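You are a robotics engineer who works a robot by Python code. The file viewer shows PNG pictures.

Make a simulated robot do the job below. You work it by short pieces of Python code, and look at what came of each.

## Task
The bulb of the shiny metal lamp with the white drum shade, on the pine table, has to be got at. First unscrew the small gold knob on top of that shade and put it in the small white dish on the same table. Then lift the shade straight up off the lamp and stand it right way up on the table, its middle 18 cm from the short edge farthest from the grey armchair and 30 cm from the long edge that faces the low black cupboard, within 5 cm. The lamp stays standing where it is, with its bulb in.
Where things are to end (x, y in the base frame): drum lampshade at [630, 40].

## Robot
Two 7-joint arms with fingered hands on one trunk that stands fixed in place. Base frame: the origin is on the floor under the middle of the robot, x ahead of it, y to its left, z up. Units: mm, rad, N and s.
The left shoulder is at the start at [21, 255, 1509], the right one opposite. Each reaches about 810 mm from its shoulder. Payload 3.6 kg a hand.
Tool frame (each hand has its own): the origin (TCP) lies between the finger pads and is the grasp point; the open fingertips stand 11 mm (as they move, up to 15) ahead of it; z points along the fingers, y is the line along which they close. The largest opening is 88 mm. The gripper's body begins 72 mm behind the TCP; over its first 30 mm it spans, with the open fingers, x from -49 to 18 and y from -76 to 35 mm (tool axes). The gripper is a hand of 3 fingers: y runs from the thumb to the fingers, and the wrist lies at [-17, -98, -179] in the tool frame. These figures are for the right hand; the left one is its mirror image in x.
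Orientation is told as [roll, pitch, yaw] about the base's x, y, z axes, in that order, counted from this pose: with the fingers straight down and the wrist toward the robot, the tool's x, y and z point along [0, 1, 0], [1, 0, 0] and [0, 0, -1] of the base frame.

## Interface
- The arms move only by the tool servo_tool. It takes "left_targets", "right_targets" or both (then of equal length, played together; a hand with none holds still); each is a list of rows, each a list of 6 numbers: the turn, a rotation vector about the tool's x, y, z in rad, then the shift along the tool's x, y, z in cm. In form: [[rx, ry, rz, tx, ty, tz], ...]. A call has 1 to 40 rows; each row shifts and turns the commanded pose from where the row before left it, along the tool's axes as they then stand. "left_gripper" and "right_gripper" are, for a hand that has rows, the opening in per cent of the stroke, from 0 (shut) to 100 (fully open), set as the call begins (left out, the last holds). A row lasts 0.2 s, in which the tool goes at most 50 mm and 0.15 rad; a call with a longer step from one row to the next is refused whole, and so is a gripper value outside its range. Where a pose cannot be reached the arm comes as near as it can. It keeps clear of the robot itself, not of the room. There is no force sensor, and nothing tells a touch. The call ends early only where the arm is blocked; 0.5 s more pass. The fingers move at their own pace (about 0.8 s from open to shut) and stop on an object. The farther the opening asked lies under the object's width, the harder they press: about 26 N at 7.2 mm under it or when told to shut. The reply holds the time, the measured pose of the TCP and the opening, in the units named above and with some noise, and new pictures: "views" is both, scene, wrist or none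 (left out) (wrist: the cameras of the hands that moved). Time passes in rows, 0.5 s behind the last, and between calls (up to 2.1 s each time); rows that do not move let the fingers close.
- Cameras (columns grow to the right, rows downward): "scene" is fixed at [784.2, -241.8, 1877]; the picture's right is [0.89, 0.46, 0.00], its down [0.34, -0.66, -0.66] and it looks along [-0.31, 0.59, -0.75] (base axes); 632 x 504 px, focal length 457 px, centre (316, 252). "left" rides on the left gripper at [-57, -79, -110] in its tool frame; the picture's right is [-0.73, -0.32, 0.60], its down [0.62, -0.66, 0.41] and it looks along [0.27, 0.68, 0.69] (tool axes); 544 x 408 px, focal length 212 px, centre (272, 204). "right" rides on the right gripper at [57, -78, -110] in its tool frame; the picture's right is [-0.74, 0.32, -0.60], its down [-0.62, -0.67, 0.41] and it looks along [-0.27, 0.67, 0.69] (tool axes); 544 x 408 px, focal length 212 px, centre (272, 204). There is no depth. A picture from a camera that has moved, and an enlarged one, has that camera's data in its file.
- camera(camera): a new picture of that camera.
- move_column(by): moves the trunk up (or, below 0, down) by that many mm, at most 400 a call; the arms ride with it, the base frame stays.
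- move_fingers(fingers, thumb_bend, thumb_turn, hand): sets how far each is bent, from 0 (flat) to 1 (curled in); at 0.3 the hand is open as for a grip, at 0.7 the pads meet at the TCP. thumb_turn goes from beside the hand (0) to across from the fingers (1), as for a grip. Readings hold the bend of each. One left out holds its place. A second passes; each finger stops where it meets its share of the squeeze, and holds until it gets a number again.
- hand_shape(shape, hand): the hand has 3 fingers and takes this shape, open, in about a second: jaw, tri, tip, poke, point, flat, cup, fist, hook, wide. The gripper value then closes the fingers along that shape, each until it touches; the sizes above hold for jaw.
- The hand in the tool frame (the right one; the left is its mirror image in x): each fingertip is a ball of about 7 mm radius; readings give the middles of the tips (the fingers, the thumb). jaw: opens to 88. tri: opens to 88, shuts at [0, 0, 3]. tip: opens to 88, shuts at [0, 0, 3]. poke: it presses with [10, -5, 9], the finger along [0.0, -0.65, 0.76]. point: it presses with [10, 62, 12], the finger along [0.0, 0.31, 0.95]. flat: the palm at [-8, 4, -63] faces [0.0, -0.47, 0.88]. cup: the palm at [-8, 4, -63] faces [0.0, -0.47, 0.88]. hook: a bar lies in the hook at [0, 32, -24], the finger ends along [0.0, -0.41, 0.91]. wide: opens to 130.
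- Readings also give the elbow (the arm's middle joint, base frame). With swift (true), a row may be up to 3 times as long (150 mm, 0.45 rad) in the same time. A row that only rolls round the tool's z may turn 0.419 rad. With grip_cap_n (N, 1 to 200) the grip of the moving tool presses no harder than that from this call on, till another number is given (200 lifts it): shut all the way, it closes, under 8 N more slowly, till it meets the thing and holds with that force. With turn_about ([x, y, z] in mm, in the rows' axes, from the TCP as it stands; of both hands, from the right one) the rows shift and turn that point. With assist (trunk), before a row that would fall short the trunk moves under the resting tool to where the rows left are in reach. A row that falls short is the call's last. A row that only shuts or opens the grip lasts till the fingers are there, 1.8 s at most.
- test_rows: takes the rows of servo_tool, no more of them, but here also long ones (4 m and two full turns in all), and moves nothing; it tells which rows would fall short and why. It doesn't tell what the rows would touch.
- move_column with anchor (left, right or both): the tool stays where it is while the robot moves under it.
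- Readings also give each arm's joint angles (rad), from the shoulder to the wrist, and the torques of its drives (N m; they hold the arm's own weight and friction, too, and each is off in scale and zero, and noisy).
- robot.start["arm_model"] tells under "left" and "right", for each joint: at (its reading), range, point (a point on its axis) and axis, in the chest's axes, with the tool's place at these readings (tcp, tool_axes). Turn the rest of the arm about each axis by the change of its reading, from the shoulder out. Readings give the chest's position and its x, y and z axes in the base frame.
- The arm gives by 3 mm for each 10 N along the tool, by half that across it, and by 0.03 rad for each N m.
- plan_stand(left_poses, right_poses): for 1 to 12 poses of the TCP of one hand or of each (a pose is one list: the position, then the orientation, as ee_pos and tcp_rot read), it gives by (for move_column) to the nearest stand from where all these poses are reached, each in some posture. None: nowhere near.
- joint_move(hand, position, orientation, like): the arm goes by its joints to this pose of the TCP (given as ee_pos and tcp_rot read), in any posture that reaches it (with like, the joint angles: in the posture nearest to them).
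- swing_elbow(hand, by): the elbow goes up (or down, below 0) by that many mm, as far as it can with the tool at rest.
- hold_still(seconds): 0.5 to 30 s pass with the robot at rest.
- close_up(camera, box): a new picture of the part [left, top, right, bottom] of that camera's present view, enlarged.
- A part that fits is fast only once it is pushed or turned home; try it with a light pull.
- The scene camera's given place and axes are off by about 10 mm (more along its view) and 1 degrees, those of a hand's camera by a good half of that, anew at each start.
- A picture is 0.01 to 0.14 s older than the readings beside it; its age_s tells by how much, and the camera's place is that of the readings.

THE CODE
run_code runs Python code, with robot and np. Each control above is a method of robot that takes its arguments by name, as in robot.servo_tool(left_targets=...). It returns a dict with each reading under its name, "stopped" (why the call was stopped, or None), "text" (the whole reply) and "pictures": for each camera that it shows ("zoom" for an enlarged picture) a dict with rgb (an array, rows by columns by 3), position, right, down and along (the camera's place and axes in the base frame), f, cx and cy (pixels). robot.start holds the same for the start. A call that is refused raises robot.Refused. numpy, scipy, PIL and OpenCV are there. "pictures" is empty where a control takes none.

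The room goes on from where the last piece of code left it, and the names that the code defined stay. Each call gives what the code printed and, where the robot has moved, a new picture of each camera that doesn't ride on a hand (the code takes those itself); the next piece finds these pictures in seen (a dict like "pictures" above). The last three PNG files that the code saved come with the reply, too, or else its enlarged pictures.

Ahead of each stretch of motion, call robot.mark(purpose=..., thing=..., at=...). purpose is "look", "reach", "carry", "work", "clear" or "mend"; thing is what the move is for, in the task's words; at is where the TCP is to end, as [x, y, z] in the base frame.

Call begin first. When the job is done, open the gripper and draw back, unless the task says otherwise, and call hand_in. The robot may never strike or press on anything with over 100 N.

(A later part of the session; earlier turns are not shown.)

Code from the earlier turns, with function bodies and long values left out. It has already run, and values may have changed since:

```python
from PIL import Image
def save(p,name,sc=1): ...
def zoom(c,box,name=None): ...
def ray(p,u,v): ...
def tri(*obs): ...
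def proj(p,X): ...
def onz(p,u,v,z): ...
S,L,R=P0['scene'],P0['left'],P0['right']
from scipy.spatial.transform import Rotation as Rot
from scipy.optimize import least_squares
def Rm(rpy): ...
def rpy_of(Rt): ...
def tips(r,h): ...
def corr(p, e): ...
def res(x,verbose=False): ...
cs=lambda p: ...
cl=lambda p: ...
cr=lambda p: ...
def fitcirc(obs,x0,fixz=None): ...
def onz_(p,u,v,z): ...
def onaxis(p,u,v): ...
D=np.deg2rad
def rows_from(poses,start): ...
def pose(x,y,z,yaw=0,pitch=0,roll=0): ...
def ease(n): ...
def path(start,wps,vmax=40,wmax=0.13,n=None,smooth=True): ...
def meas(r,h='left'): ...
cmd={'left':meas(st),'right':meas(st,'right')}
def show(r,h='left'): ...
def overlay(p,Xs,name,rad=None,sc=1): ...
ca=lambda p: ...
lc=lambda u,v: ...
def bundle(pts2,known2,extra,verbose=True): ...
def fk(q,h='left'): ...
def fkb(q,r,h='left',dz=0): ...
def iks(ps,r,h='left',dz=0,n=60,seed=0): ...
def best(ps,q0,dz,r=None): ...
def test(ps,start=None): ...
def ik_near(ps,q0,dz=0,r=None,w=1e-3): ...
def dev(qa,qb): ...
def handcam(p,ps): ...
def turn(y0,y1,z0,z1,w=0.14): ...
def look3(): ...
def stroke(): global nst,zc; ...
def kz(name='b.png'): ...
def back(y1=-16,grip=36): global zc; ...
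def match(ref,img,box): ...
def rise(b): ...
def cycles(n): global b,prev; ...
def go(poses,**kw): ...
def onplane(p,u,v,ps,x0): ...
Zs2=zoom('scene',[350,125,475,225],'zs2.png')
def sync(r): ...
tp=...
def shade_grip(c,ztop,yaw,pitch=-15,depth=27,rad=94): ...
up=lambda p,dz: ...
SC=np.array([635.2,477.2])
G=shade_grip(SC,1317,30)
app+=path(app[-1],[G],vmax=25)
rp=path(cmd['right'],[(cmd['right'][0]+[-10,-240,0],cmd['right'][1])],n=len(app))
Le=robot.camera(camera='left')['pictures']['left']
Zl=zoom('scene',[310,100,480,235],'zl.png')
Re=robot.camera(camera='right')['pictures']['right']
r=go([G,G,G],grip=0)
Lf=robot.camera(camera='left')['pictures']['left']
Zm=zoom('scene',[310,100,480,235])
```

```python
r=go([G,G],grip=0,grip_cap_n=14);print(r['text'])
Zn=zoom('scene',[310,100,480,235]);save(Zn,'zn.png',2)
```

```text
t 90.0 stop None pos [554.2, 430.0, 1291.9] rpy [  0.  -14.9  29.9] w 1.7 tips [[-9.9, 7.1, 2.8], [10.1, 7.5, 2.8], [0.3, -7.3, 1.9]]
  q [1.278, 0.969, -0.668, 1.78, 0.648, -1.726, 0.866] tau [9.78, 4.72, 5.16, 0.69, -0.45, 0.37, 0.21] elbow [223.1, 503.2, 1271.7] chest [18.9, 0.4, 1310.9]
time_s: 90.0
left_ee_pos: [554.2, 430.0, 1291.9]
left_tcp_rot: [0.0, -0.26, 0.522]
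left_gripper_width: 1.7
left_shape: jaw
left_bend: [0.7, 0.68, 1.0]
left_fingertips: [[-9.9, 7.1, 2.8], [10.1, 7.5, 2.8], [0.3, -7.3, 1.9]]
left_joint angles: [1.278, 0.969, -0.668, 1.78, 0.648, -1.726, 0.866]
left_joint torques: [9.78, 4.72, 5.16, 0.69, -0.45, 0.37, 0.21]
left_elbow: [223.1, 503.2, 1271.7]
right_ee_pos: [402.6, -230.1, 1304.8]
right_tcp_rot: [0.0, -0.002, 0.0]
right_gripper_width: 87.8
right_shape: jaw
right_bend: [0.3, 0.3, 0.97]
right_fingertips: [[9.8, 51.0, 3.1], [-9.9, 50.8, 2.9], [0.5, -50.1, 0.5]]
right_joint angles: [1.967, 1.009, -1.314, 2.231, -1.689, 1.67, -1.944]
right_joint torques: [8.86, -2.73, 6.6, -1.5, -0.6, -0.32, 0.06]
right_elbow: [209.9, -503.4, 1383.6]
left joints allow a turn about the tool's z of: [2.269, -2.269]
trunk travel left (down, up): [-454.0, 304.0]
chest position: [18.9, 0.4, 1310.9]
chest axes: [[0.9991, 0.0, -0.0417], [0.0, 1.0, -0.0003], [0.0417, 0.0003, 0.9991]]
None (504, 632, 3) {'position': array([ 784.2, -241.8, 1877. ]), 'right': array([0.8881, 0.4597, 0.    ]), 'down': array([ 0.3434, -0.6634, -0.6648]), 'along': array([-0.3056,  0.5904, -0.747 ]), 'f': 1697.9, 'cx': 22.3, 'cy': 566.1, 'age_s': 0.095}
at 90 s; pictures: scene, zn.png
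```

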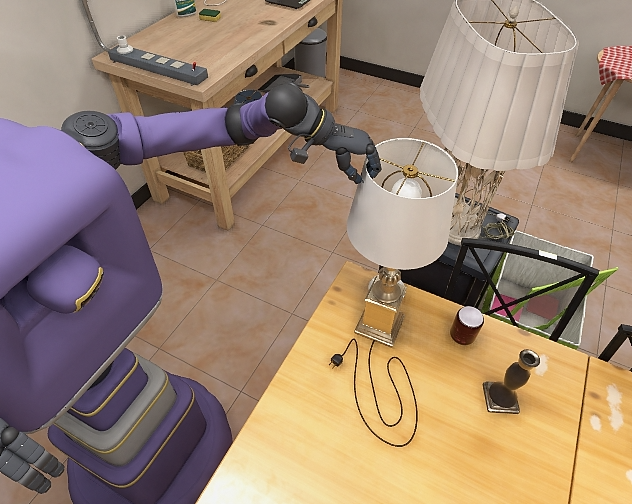

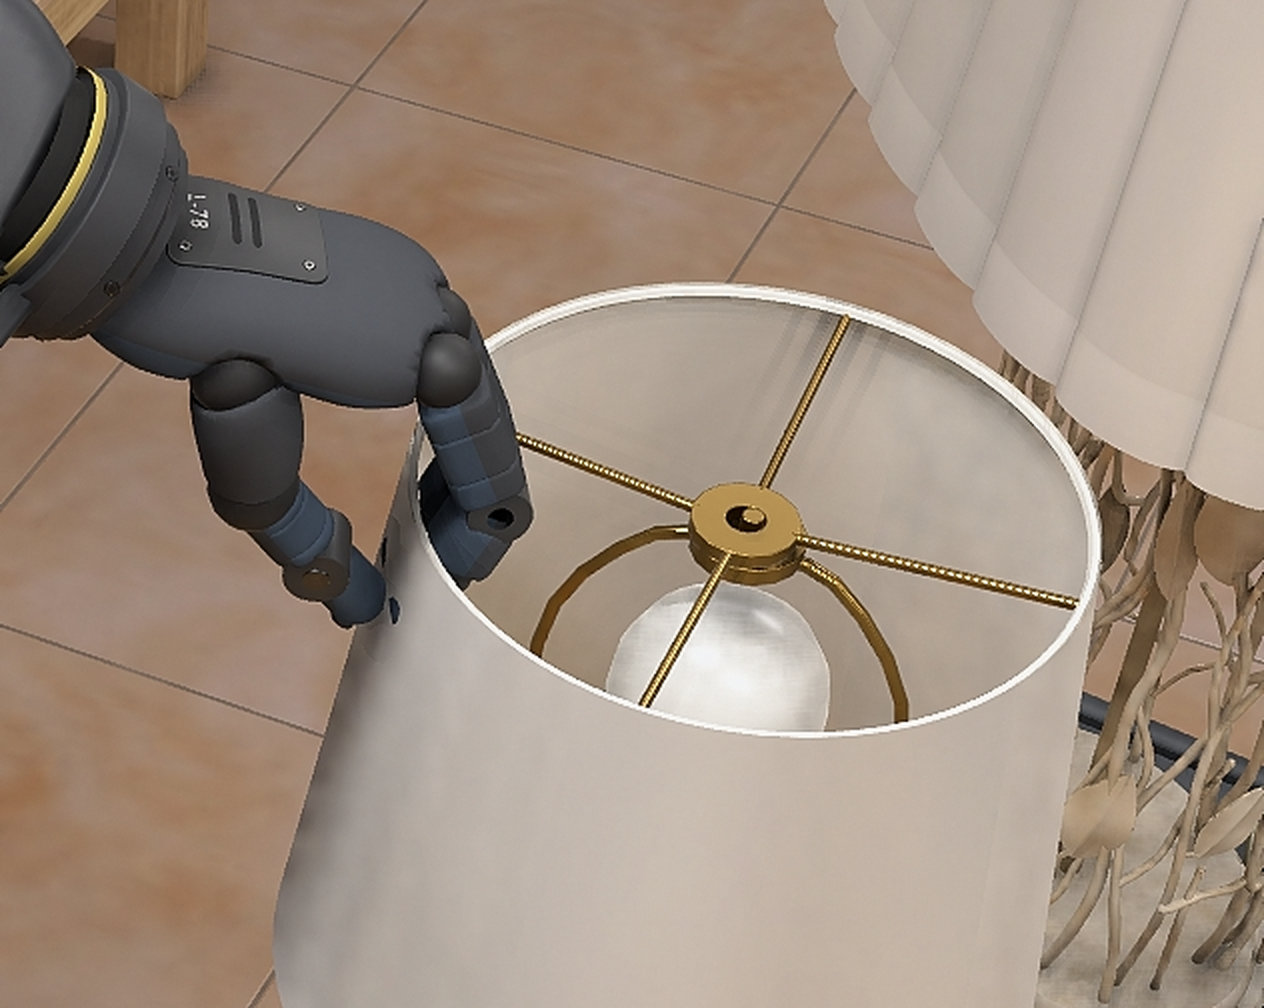

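```python
r=go(path(G,[up(G,20)],vmax=8));rk=r
Zo=zoom('scene',[310,100,480,235]);save(Zo,'zo.png',2)
Lg=robot.camera(camera='left')['pictures']['left'];save(Lg,'lg.png',2)
```

```text
t 91.3 stop None pos [553.2, 429.7, 1312.6] rpy [ -0.1 -14.8  29.9] w 1.3 tips [[-9.9, 7.3, 4.0], [10.5, 6.7, 3.4], [-0.5, -9.3, 1.8]]
  q [1.333, 0.944, -0.665, 1.749, 0.653, -1.763, 0.831] tau [10.93, 3.49, 5.06, 0.65, -0.54, 0.46, 0.19] elbow [230.2, 495.0, 1280.5] chest [18.8, 0.4, 1310.9]
None (504, 632, 3) {'position': array([ 784.2, -241.8, 1877. ]), 'right': array([0.8881, 0.4597, 0.    ]), 'down': array([ 0.3434, -0.6634, -0.6648]), 'along': array([-0.3056,  0.5904, -0.747 ]), 'f': 1697.9, 'cx': 22.3, 'cy': 566.1, 'age_s': 0.048}
at 91 s; pictures: scene, zo.png, lg.png
```

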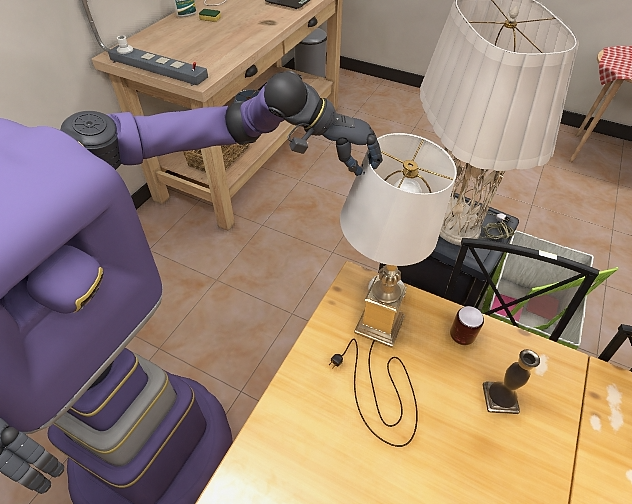

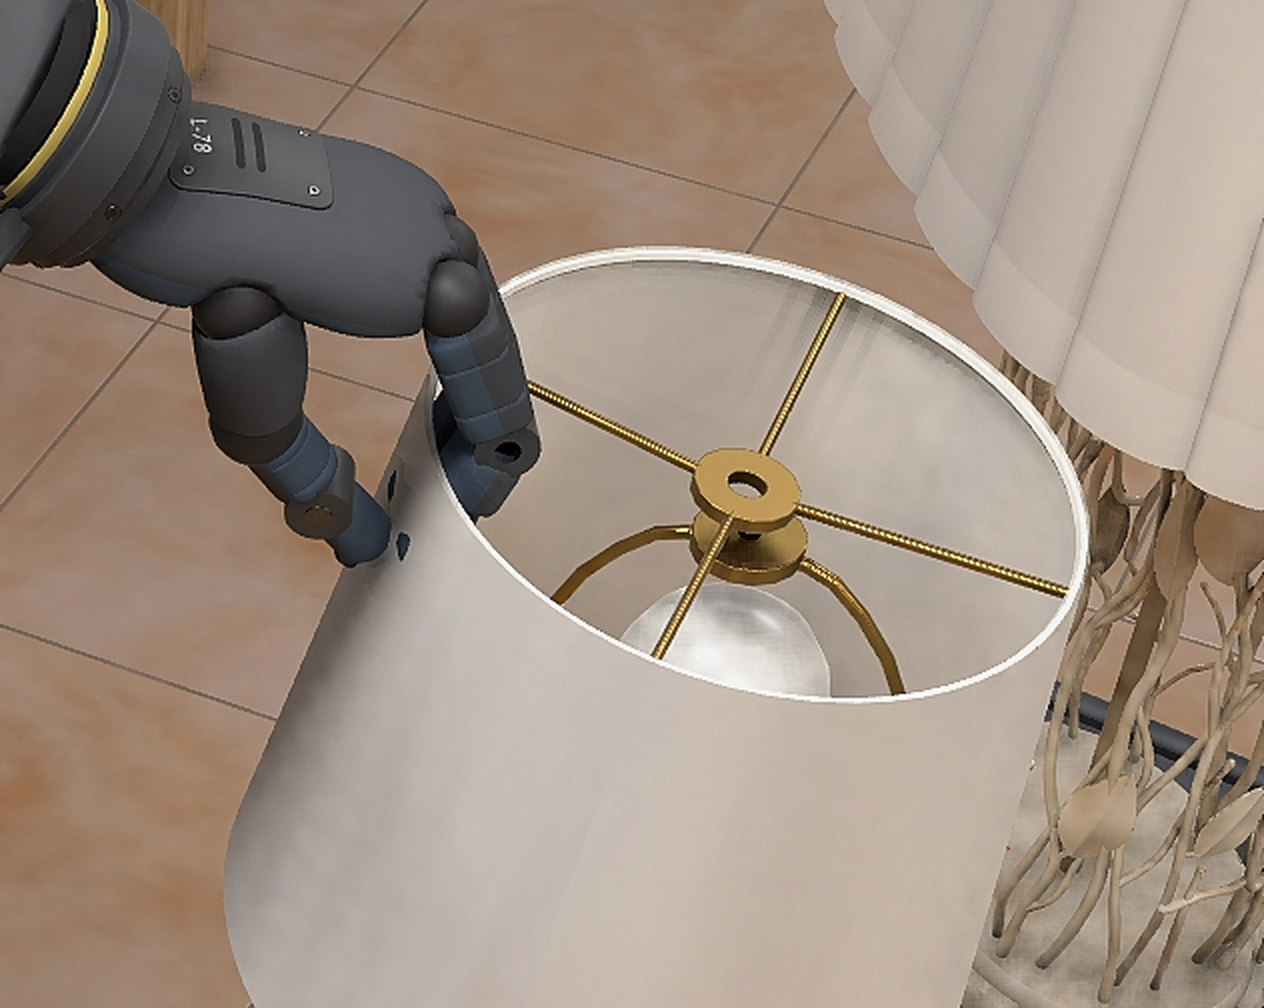

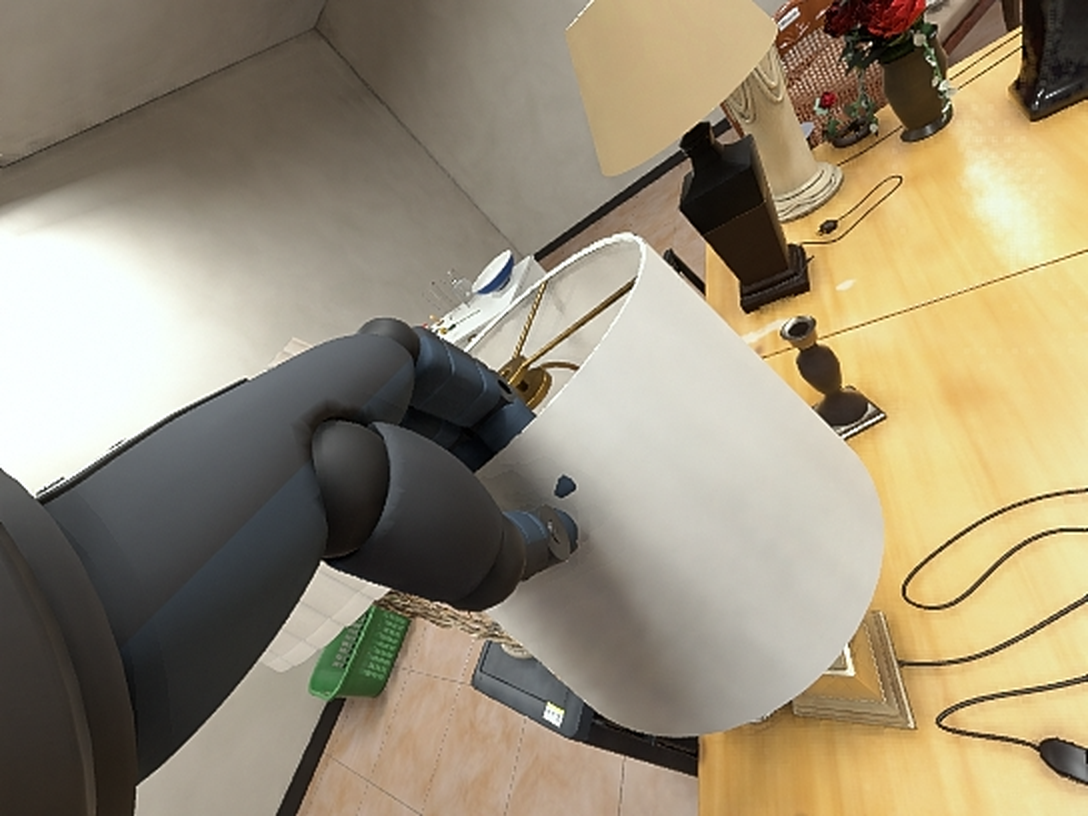

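```python
G2=shade_grip(SC,1317,30,pitch=-22)
ps=path(cmd['left'],[up(G2,50),up(G2,208)],vmax=25,wmax=0.05)
t=test(ps);print(len(ps),t);assert t.startswith('every')
r=go(ps);rl=r
Zp=zoom('scene',[290,0,520,260]);save(Zp,'zp.png',2)
Lh=robot.camera(camera='left')['pictures']['left'];save(Lh,'lh.png',2)
```

```text
11 every row is in reach
t 94.0 stop None pos [552.5, 429.2, 1499.3] rpy [  0.  -21.9  29.9] w 1.4 tips [[-9.5, 5.5, 2.8], [10.2, 6.3, 3.1], [-0.5, -9.3, 1.8]]
  q [1.841, 0.728, -0.731, 1.377, 0.564, -1.868, 0.564] tau [11.35, -0.58, 3.28, 0.59, -0.47, 0.85, 0.18] elbow [269.6, 445.9, 1387.0] chest [18.6, 0.1, 1309.5]
None (504, 632, 3) {'position': array([ 784.2, -241.8, 1877. ]), 'right': array([0.8881, 0.4597, 0.    ]), 'down': array([ 0.3434, -0.6634, -0.6648]), 'along': array([-0.3056,  0.5904, -0.747 ]), 'f': 885.3, 'cx': 143.5, 'cy': 488.5, 'age_s': 0.037}
at 94 s; pictures: scene, zp.png, lh.png
```

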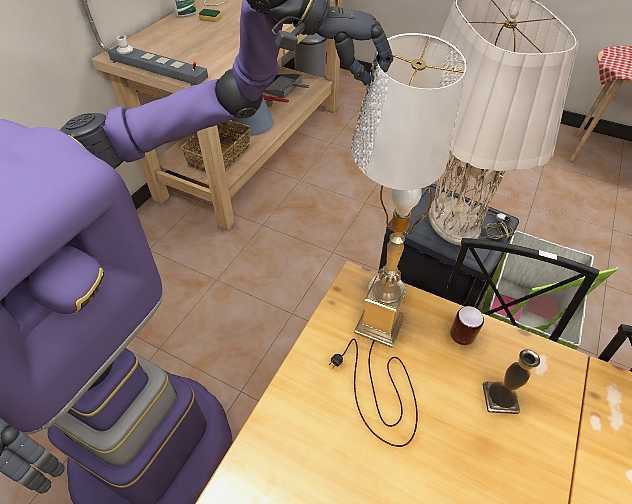

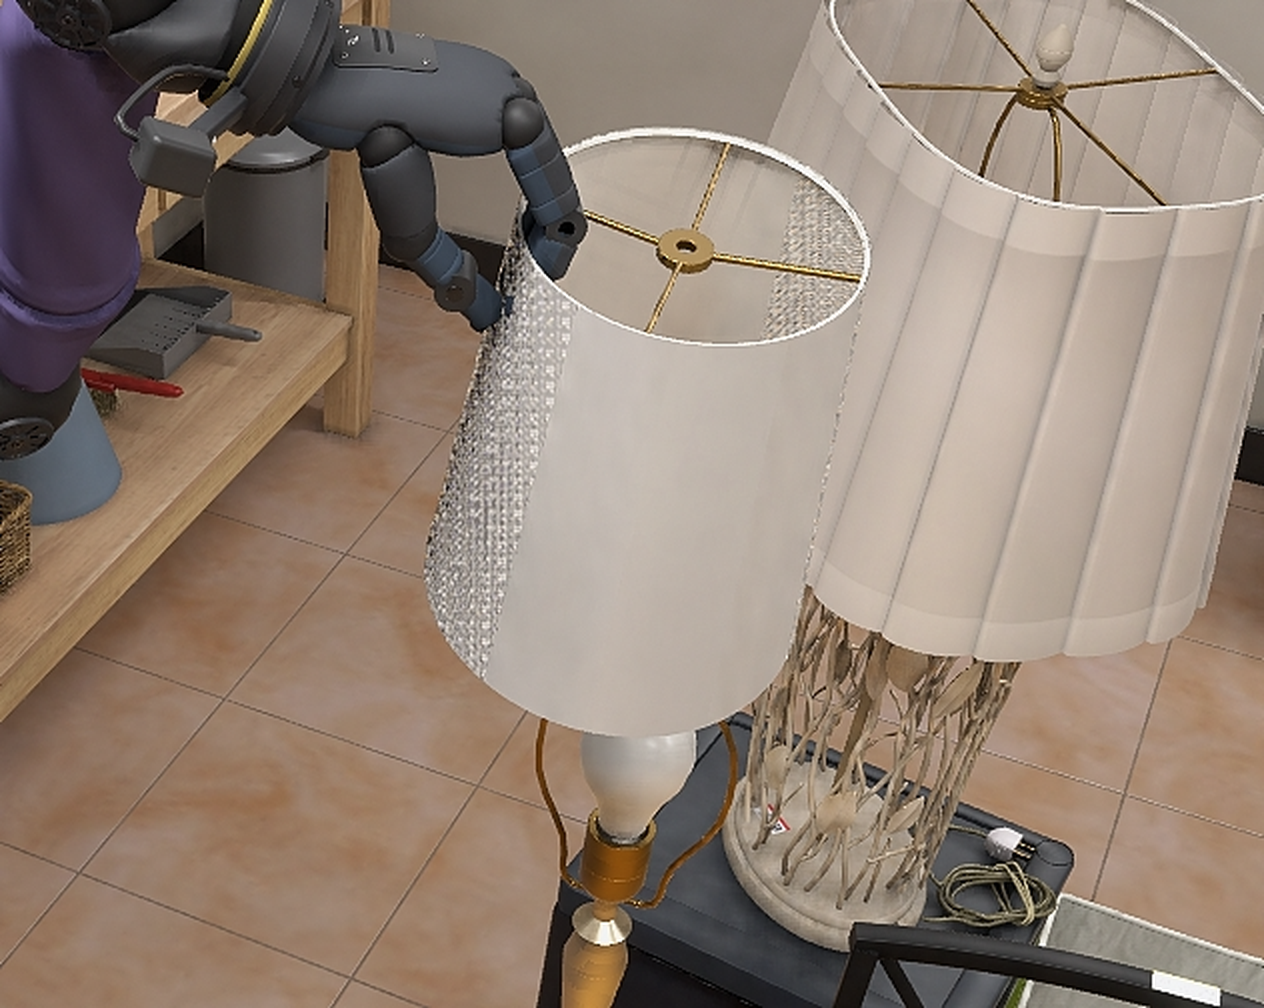

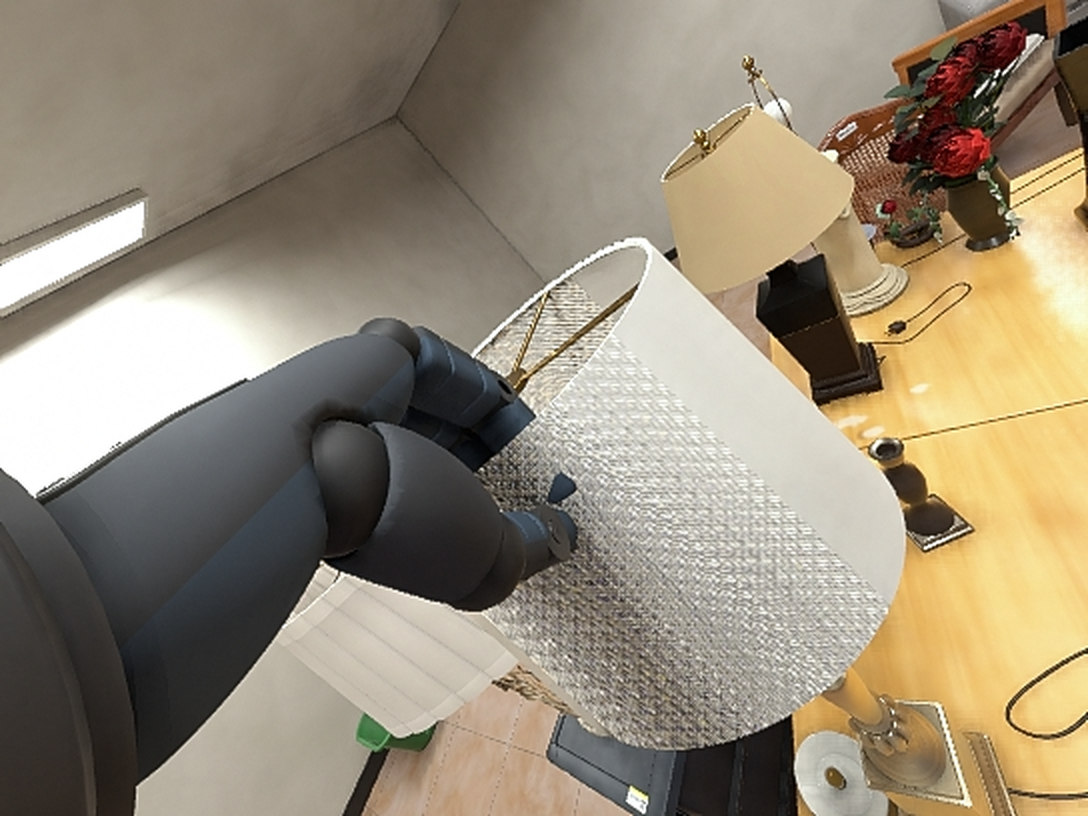

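```python
pl_=meas(rl);hh=handcam(Lh,pl_);sp=cs(Zp)
print('hub',tri((sp,686/2,247/2),(hh,518/2,379/2)))
print('spoke -y end',tri((sp,648/2,331/2),(hh,636/2,287/2)))
print('spoke +x end',tri((sp,860/2,277/2),(hh,549/2,290/2)))
print('seam top',tri((sp,572/2,303/2),(hh,612/2,332/2)),'seam bottom',tri((sp,486/2,678/2),(hh,890/2,603/2)))
def fitshade(topo,boto,c0,yaw):
    e=np.array([np.cos(D(yaw)),np.sin(D(yaw)),0]);t=np.array([-e[1],e[0],0]);th=np.linspace(0,2*np.pi,1440)
    def rims(x):
        Rr=Rot.from_rotvec(x[3]*t+x[4]*e).as_matrix();out=[]
        for rad,h in [(92,0),(115,-172)]:
            out.append(x[:3]+(np.outer(np.cos(th)*rad*x[5],e)+np.outer(np.sin(th)*rad*x[6],t)+[0,0,h*x[7]])@Rr.T)
        return out
    def f(x):
        o=[]
        for Rim,obs in zip(rims(x),(topo,boto)):
            for p,u,v in obs:
                oo,d=ray(p,u,v);w=Rim-oo;o.append(np.linalg.norm(w-np.outer(w@d,d),axis=1).min())
        return np.r_[o,(x[7]-1)*30]
    s=least_squares(f,np.r_[c0,0,0,0.9,1,1],diff_step=None,x_scale=[10,10,10,.1,.1,.1,.1,.1]);a,b=rims(s.x)
    print('top centre',s.x[:3].round(1),'sag deg',np.rad2deg(s.x[3:5]).round(1),'scale',s.x[5:].round(3),'res',np.abs(s.fun).max().round(1),'bottom centre',b.mean(0).round(1),'lowest',b[:,2].min().round(1))
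    return s.x
topo=[(sp,u/2,v/2) for u,v in [(570,146),(660,127),(760,142),(840,190),(871,255),(840,318),(730,347),(640,332),(560,293)]]+[(hh,u/2,v/2) for u,v in [(636,238),(650,255),(612,333),(560,397),(560,275),(490,335)]]
boto=[(sp,u/2,v/2) for u,v in [(425,580),(445,640),(486,680),(560,723),(640,737),(720,720),(775,680)]]+[(hh,u/2,v/2) for u,v in [(905,545),(885,615),(830,688),(750,735),(670,749),(620,742)]]
x=fitshade(topo,boto,[620,470,1522],30)
```

```text
hub (array([ 617.1,  458.2, 1520.4]), [2.6, 2.6])
spoke -y end (array([ 626.2,  387.7, 1523.3]), [0.4, 0.4])
spoke +x end (array([ 686.6,  458.8, 1526.5]), [0.9, 0.9])
seam top (array([ 595.1,  388.5, 1526.4]), [0.3, 0.3]) seam bottom (array([ 585.3,  367.5, 1357. ]), [0.8, 0.8])
top centre [ 614.1  461.  1529.4] sag deg [1.1 1.5] scale [0.787 0.948 0.999] res 3.5 bottom centre [ 608.9  463.3 1357.7] lowest 1354.3
at 94 s; pictures: none, as the robot has not moved
```

```python
G2u=cmd['left']
def sp_(c,dz,yaw): 
    p=shade_grip(c,1317,yaw,pitch=-22,rad=92);return (np.r_[p[0][:2],G2u[0][2]+dz],p[1])
Tz=922
ps=path(G2u,[sp_([633,320],0,22),sp_([630,150],-130,12),sp_([630,48],-400,5),sp_([630,40],Tz-G2u[0][2],5)],vmax=38,wmax=0.08)
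t=test(ps);print(len(ps),t)
for p in ps: print(p[0].round(),(p[0][:2]+92*p[1][:2,1]/np.linalg.norm(p[1][:2,1])).round())
assert t.startswith('every')
robot.mark(purpose='carry',thing='drum lampshade',at=[539,32,903])
r=go(ps);rm_=r
Li=robot.camera(camera='left')['pictures']['left'];save(Li,'li.png',2)
Ri=robot.camera(camera='right')['pictures']['right'];save(Ri,'ri.png',2)
```

```text
23 every row is in reach
[ 552.  415. 1501.] [632. 460.]
[ 551.  381. 1501.] [632. 423.]
[ 549.  342. 1501.] [632. 382.]
[ 548.  306. 1501.] [632. 343.]
[ 546.  272. 1500.] [632. 306.]
[ 544.  239. 1487.] [631. 270.]
[ 543.  206. 1463.] [630. 234.]
[ 541.  176. 1433.] [629. 201.]
[ 540.  150. 1400.] [629. 172.]
[ 539.  130. 1369.] [629. 149.]
[ 539.  113. 1339.] [629. 130.]
[ 538.   96. 1306.] [629. 112.]
[ 538.   81. 1270.] [629.  96.]
[ 538.   68. 1233.] [629.  81.]
[ 537.   56. 1195.] [629.  68.]
[ 537.   48. 1156.] [629.  58.]
[ 537.   42. 1118.] [629.  50.]
[ 537.   38. 1081.] [629.  46.]
[ 537.   36. 1044.] [629.  44.]
[ 537.   34. 1006.] [629.  42.]
[537.  33. 968.] [629.  41.]
[537.  32. 935.] [629.  40.]
[537.  32. 922.] [629.  40.]
t 99.6 stop None pos [536.7, 31.5, 921.5] rpy [  0.  -21.7   5.1] w 2.2 tips [[-9.5, 5.5, 2.8], [10.2, 6.3, 3.1], [-0.5, -9.3, 1.8]]
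  q [1.143, 0.218, -1.819, 1.497, 0.04, -1.34, 1.848] tau [11.29, -0.29, 5.57, 1.28, -0.75, -0.4, 0.25] elbow [310.6, 296.9, 1162.8] chest [19.3, -0.9, 1310.9]
at 100 s; pictures: scene, li.png, ri.png
```

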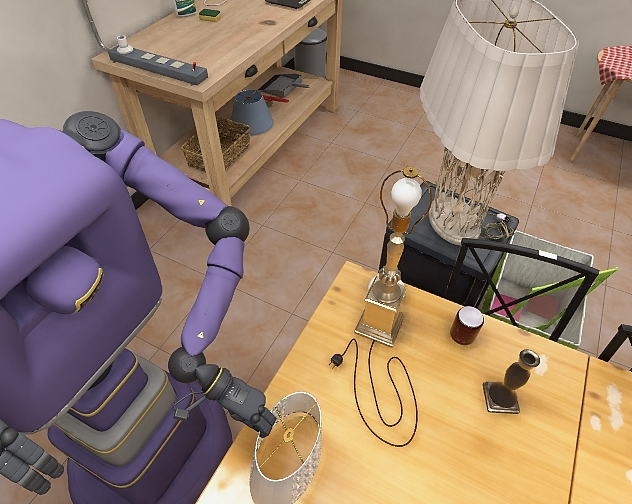

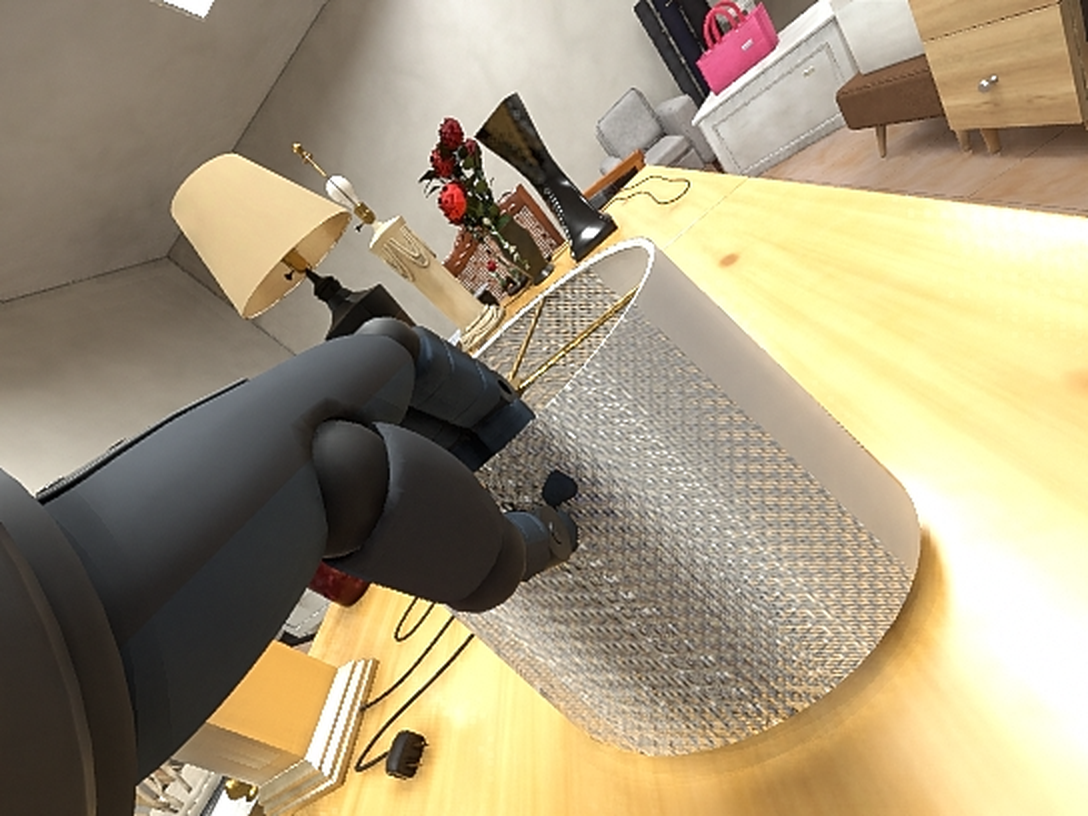

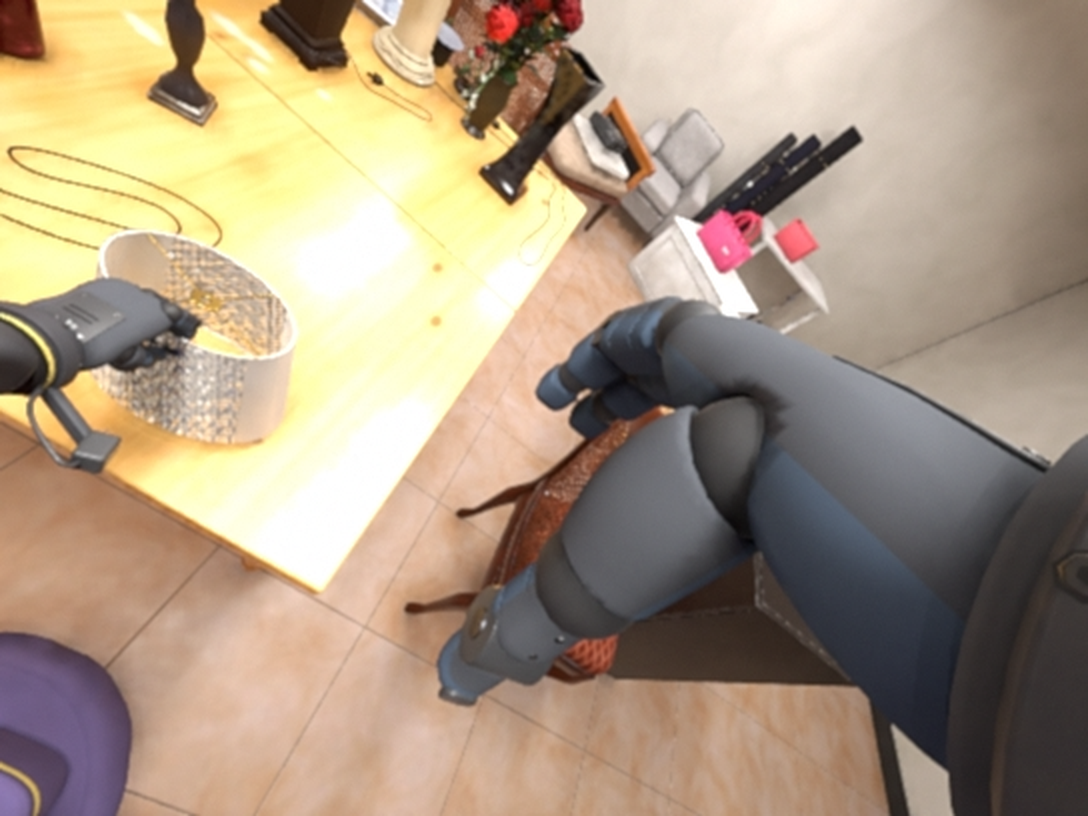

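```python
pm=meas(rm_);hh=handcam(Li,pm);rr_=cr(Ri)
Zq=zoom('scene',[230,380,360,504]);save(Zq,'zq.png',2)
topo=[(hh,u/2,v/2) for u,v in [(640,238),(655,255),(630,308),(590,362),(550,405),(560,282),(490,338)]]+[(rr_,u/2,v/2) for u,v in [(98,260),(130,230),(190,240),(260,280),(298,335),(270,360),(200,350)]]+[(cs(S),u,v) for u,v in [(300,393),(321,415),(310,455),(275,481),(256,462),(272,410)]]
boto=[(hh,u/2,v/2) for u,v in [(920,545),(900,615),(840,688),(760,738),(670,756),(615,748)]]+[(rr_,u/2,v/2) for u,v in [(275,425),(240,443),(180,433),(120,403)]]
x=fitshade(topo,boto,[600,40,950],5)
```

```text
None (504, 632, 3) {'position': array([ 784.2, -241.8, 1877. ]), 'right': array([0.8881, 0.4597, 0.    ]), 'down': array([ 0.3434, -0.6634, -0.6648]), 'along': array([-0.3056,  0.5904, -0.747 ]), 'f': 1856.3, 'cx': 401.4, 'cy': -520.3, 'age_s': 0.099}
top centre [595.1  39.5 949.7] sag deg [1.1 1. ] scale [0.641 0.981 1.115] res 7.3 bottom centre [591.1  42.4 758.1] lowest 755.6
at 100 s; pictures: zq.png
```

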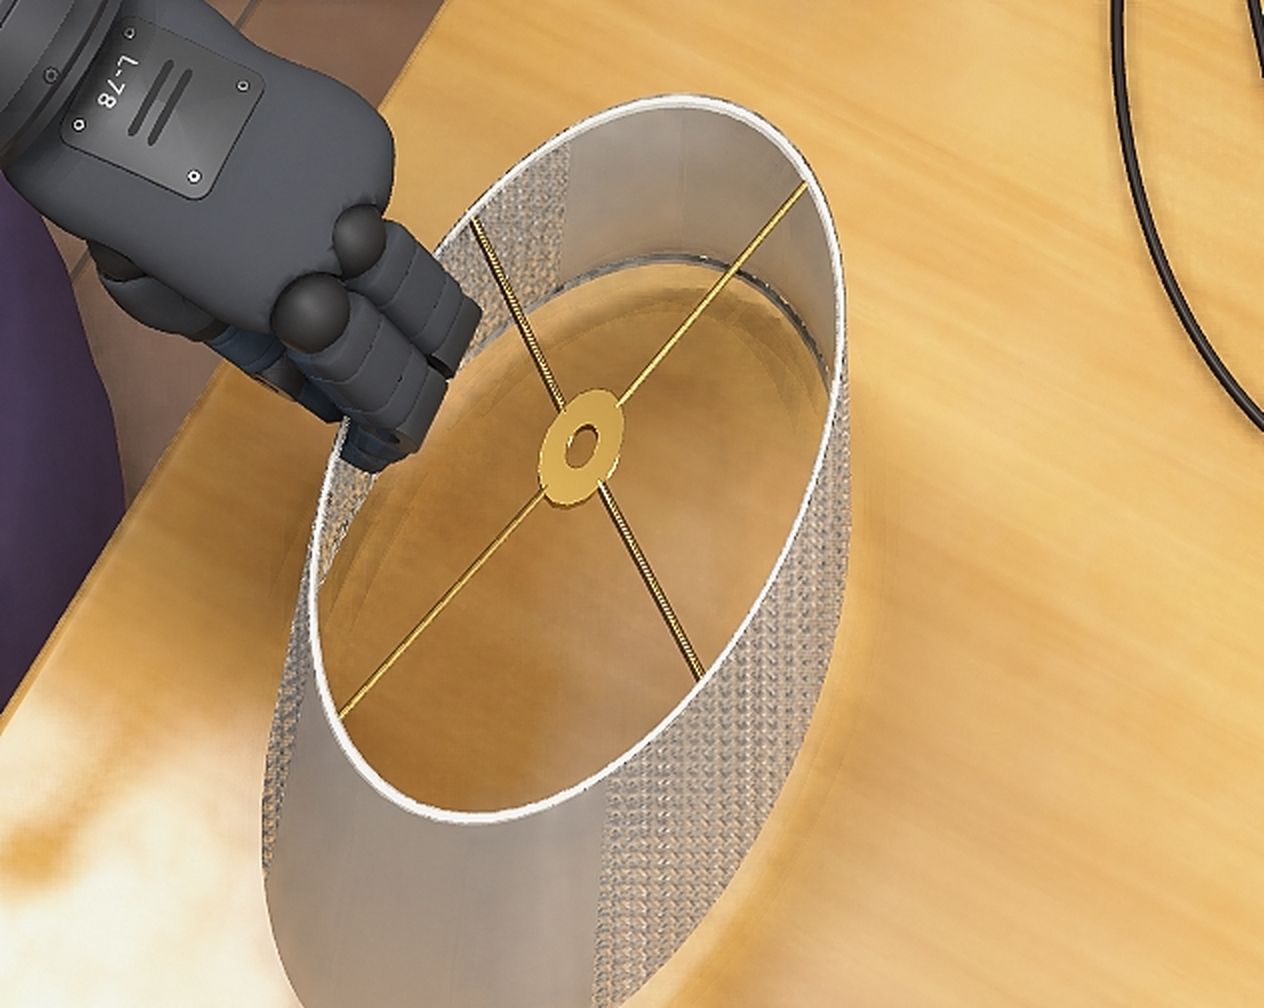

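```python
sq=cs(Zq)
topo=[(hh,u/2,v/2) for u,v in [(640,238),(655,255),(630,308),(590,362),(550,405),(560,282),(490,338)]]+[(sq,u/2,v/2) for u,v in [(680,94),(780,135),(846,300),(805,520),(700,690),(590,792),(480,824),(360,765),(310,590),(470,212),(570,126)]]
boto=[(hh,u/2,v/2) for u,v in [(920,545),(900,615),(840,688),(760,738),(670,756),(615,748)]]+[(sq,u/2,v/2) for u,v in [(560,292),(670,263),(760,290),(820,360),(850,580),(800,770),(720,915),(640,1003),(265,860),(290,985)]]
x=fitshade(topo,boto,[600,40,950],5)
boto+=[(rr_,u/2,v/2) for u,v in [(275,425),(240,443),(180,433),(120,403)]]
x=fitshade(topo,boto,[600,40,950],5)
print('hub',tri((sq,582/2,446/2),(rr_,206/2,297/2)))
```

```text
top centre [597.3  40.4 949.6] sag deg [3.2 0.4] scale [0.626 1.001 1.063] res 6.9 bottom centre [587.1  40.8 767.1] lowest 763.0
top centre [597.4  40.  950.1] sag deg [3.3 0.9] scale [0.629 0.991 1.073] res 6.5 bottom centre [586.4  42.  765.8] lowest 761.2
hub (array([597.1,  43.6, 939.1]), [1.3, 1.3])
at 100 s; pictures: none, as the robot has not moved
```

```python
print('seam top',tri((hh,632/2,305/2),(rr_,246/2,360/2)),'seam bottom',tri((hh,914/2,575/2),(rr_,233/2,442/2)))
def fitaff(topo,boto,c0,yaw):
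    e=np.array([np.cos(D(yaw)),np.sin(D(yaw)),0]);t=np.array([-e[1],e[0],0]);th=np.linspace(0,2*np.pi,1440)
    def rims(x):
        A=x[3]*e+x[4]*np.array([0,0,1]);B=t*x[5]+x[6]*np.array([0,0,1]);H=x[7]*e+x[8]*t+x[9]*np.array([0,0,1])
        return [x[:3]+np.outer(np.cos(th)*rad,A)+np.outer(np.sin(th)*rad,B)+h*H for rad,h in [(92,0),(115,-172)]]
    def f(x):
        o=[]
        for Rim,obs in zip(rims(x),(topo,boto)):
            for p,u,v in obs:
                oo,d=ray(p,u,v);w=Rim-oo;o.append(np.linalg.norm(w-np.outer(w@d,d),axis=1).min())
        return np.array(o)
    s=least_squares(f,np.r_[c0,0.63,0,1,0,0,0,1],x_scale=[10]*3+[.1]*7,loss='soft_l1');a,b=rims(s.x)
    print(s.x.round(3),np.abs(s.fun).round(1),'bottom',b.mean(0).round(1),b[:,2].min().round(1))
fitaff(topo,boto,[597,40,950],5)
```

```text
seam top (array([558.2, -33. , 951.4]), [0.4, 0.4]) seam bottom (array([537.4, -52.5, 793.9]), [0.6, 0.6])
[598.681  41.297 949.401   0.63    0.039   0.997  -0.001   0.07    0.003
   1.022] [1.2 1.  0.1 0.1 0.5 1.  0.1 0.2 0.4 0.1 0.4 1.5 0.4 0.8 1.1 0.4 1.4 0.4
 0.5 0.1 0.3 0.2 1.1 0.8 0.3 0.  0.3 0.6 0.6 0.5 0.6 0.1 0.3 0.9 5.9 1.7
 0.3 1.8] bottom [586.8  39.7 773.7] 769.2
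at 100 s; pictures: none, as the robot has not moved
```

```python
p=cmd['left']
robot.mark(purpose='carry',thing='drum lampshade',at=[548,32,903])
ps=path(p,[(p[0]+[10,0,-7],p[1]),(p[0]+[11,0,-19],p[1])],vmax=7)
r=go(ps);rn=r
Lj=robot.camera(camera='left')['pictures']['left'];save(Lj,'lj.png',2)
Zr=zoom('scene',[230,380,360,504]);save(Zr,'zr.png',2)
Zt=zoom('right',[20,100,190,240]);save(Zt,'zt.png',2)
```

```text
t 101.2 stop None pos [548.0, 32.1, 903.1] rpy [ -0.1 -21.8   5.2] w 2.2 tips [[-9.5, 5.5, 2.8], [10.2, 6.3, 3.1], [-0.5, -9.3, 1.8]]
  q [1.114, 0.194, -1.817, 1.4, 0.017, -1.274, 1.854] tau [10.64, 0.24, 4.77, 0.84, -0.51, -0.25, 0.16] elbow [303.8, 287.0, 1154.5] chest [19.1, -1.0, 1311.0]
None (504, 632, 3) {'position': array([ 784.2, -241.8, 1877. ]), 'right': array([0.8881, 0.4597, 0.    ]), 'down': array([ 0.3434, -0.6634, -0.6648]), 'along': array([-0.3056,  0.5904, -0.747 ]), 'f': 1856.3, 'cx': 401.4, 'cy': -520.3, 'age_s': 0.052}
None (408, 544, 3) {'position': array([ 323.7, -173.5, 1413.6]), 'right': array([ 0.319 , -0.7348,  0.5986]), 'down': array([-0.6642, -0.6238, -0.4118]), 'along': array([ 0.6761, -0.2662, -0.6871]), 'f': 619.0, 'cx': 758.7, 'cy': 303.1, 'age_s': 0.045}
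at 101 s; pictures: scene, lj.png, zr.png, zt.png
```

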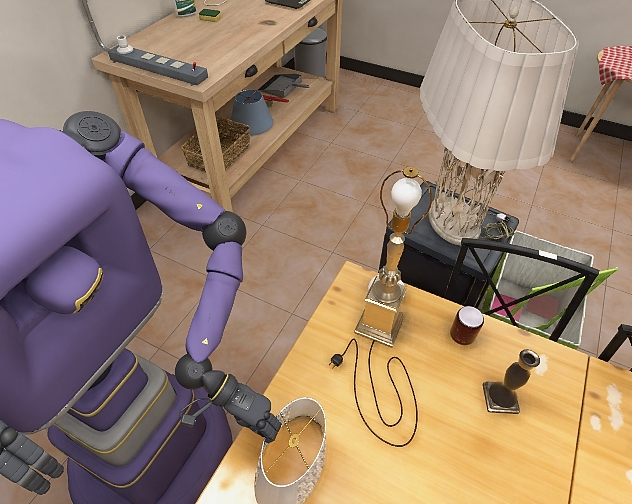

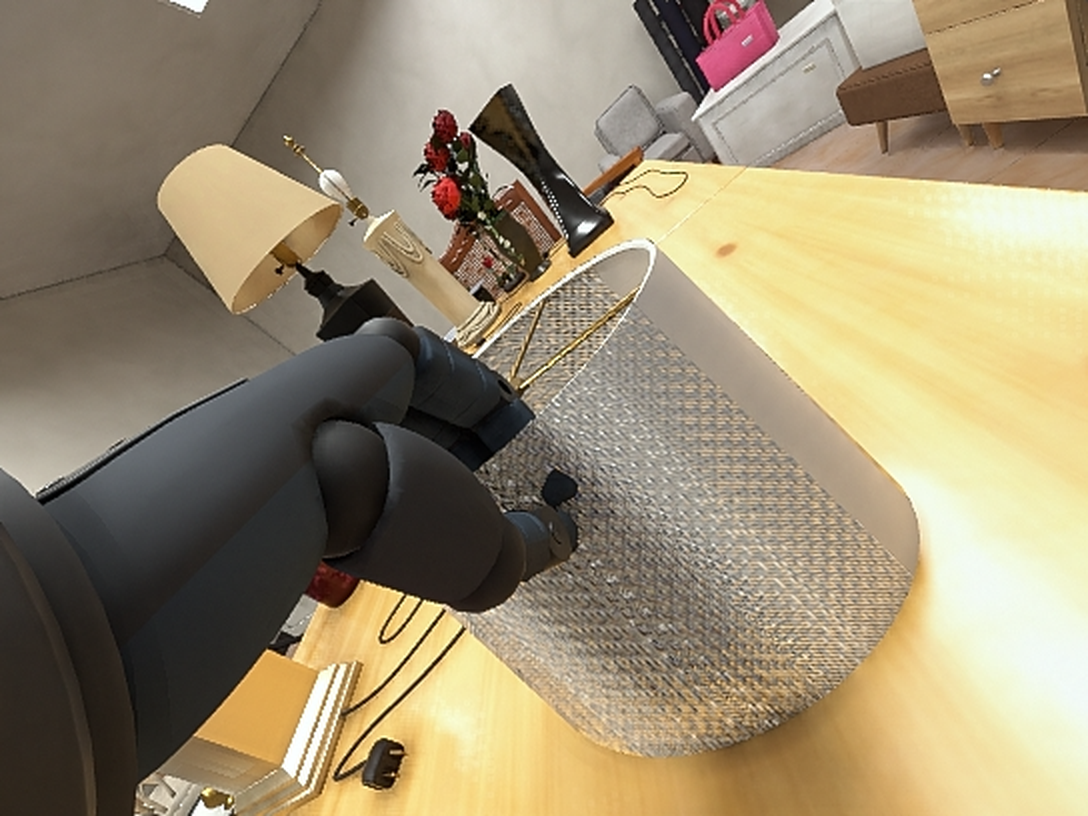

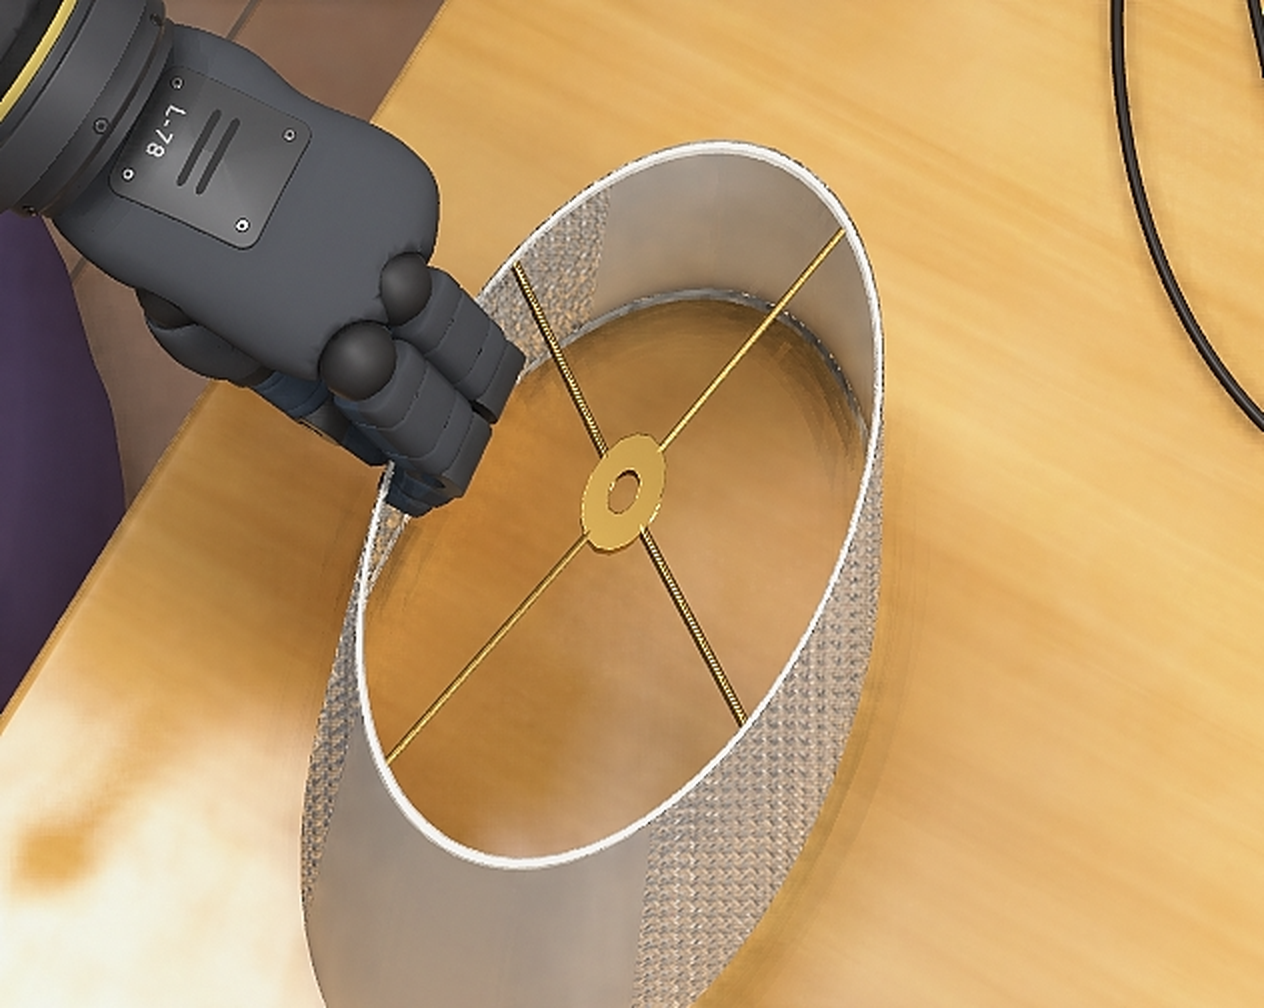

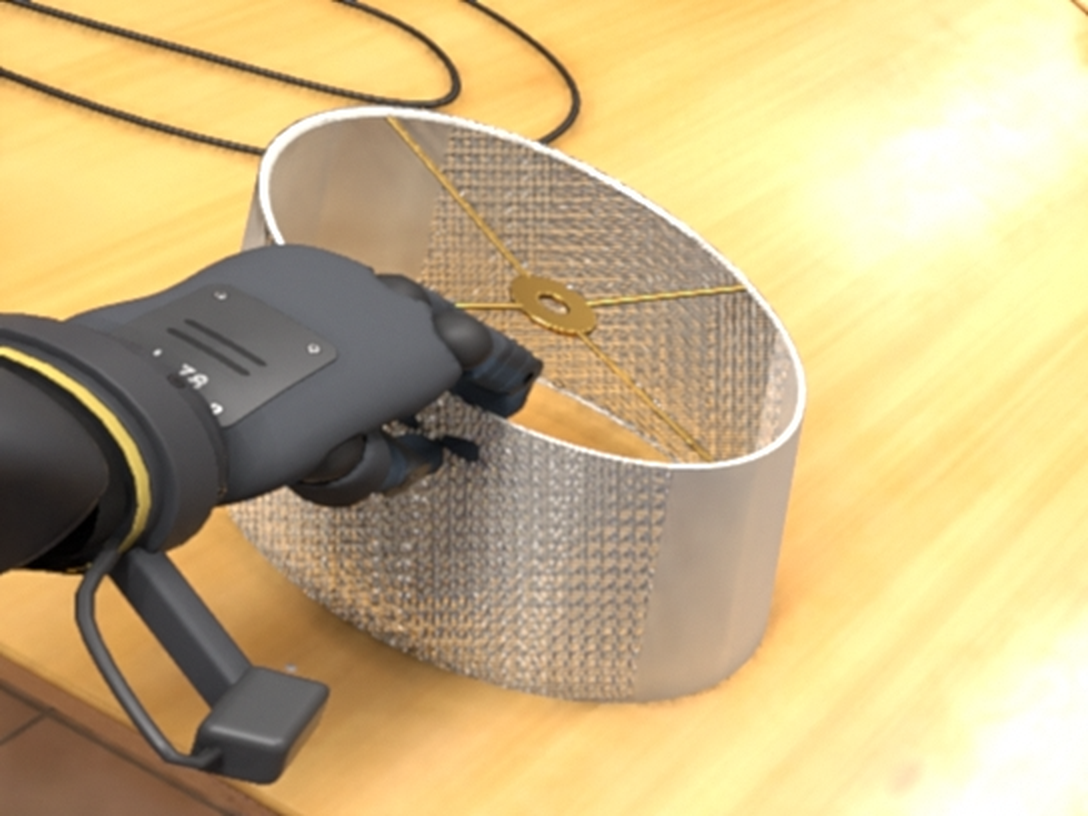

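```python
p=cmd['left']
Zu0=robot.close_up(camera='left',box=[225,105,345,215])['pictures']['zoom']
r=go(path(p,[up(p,-4)],vmax=3,n=2));ro=r
Zu1=robot.close_up(camera='left',box=[225,105,345,215])['pictures']['zoom']
Image.fromarray(np.hstack([Zu0['rgb'],Zu1['rgb']])).save('cmp.png')
Lk=robot.camera(camera='left')['pictures']['left']
Image.fromarray((0.5*Li['rgb']+0.5*Lk['rgb']).astype('uint8')).resize((1088,816),Image.LANCZOS).save('cmp2.png')
```

```text
t 101.7 stop None pos [548.2, 32.7, 903.9] rpy [ -0.1 -22.1   5.2] w 2.2 tips [[-9.5, 5.5, 2.8], [10.2, 6.3, 3.1], [-0.5, -9.3, 1.8]]
  q [1.11, 0.192, -1.815, 1.395, 0.01, -1.271, 1.857] tau [6.92, 0.66, 2.86, 0.41, 0.47, -0.06, 0.1] elbow [303.8, 287.1, 1155.7] chest [18.9, -1.1, 1310.6]
at 102 s; pictures: scene, cmp.png, cmp2.png
```

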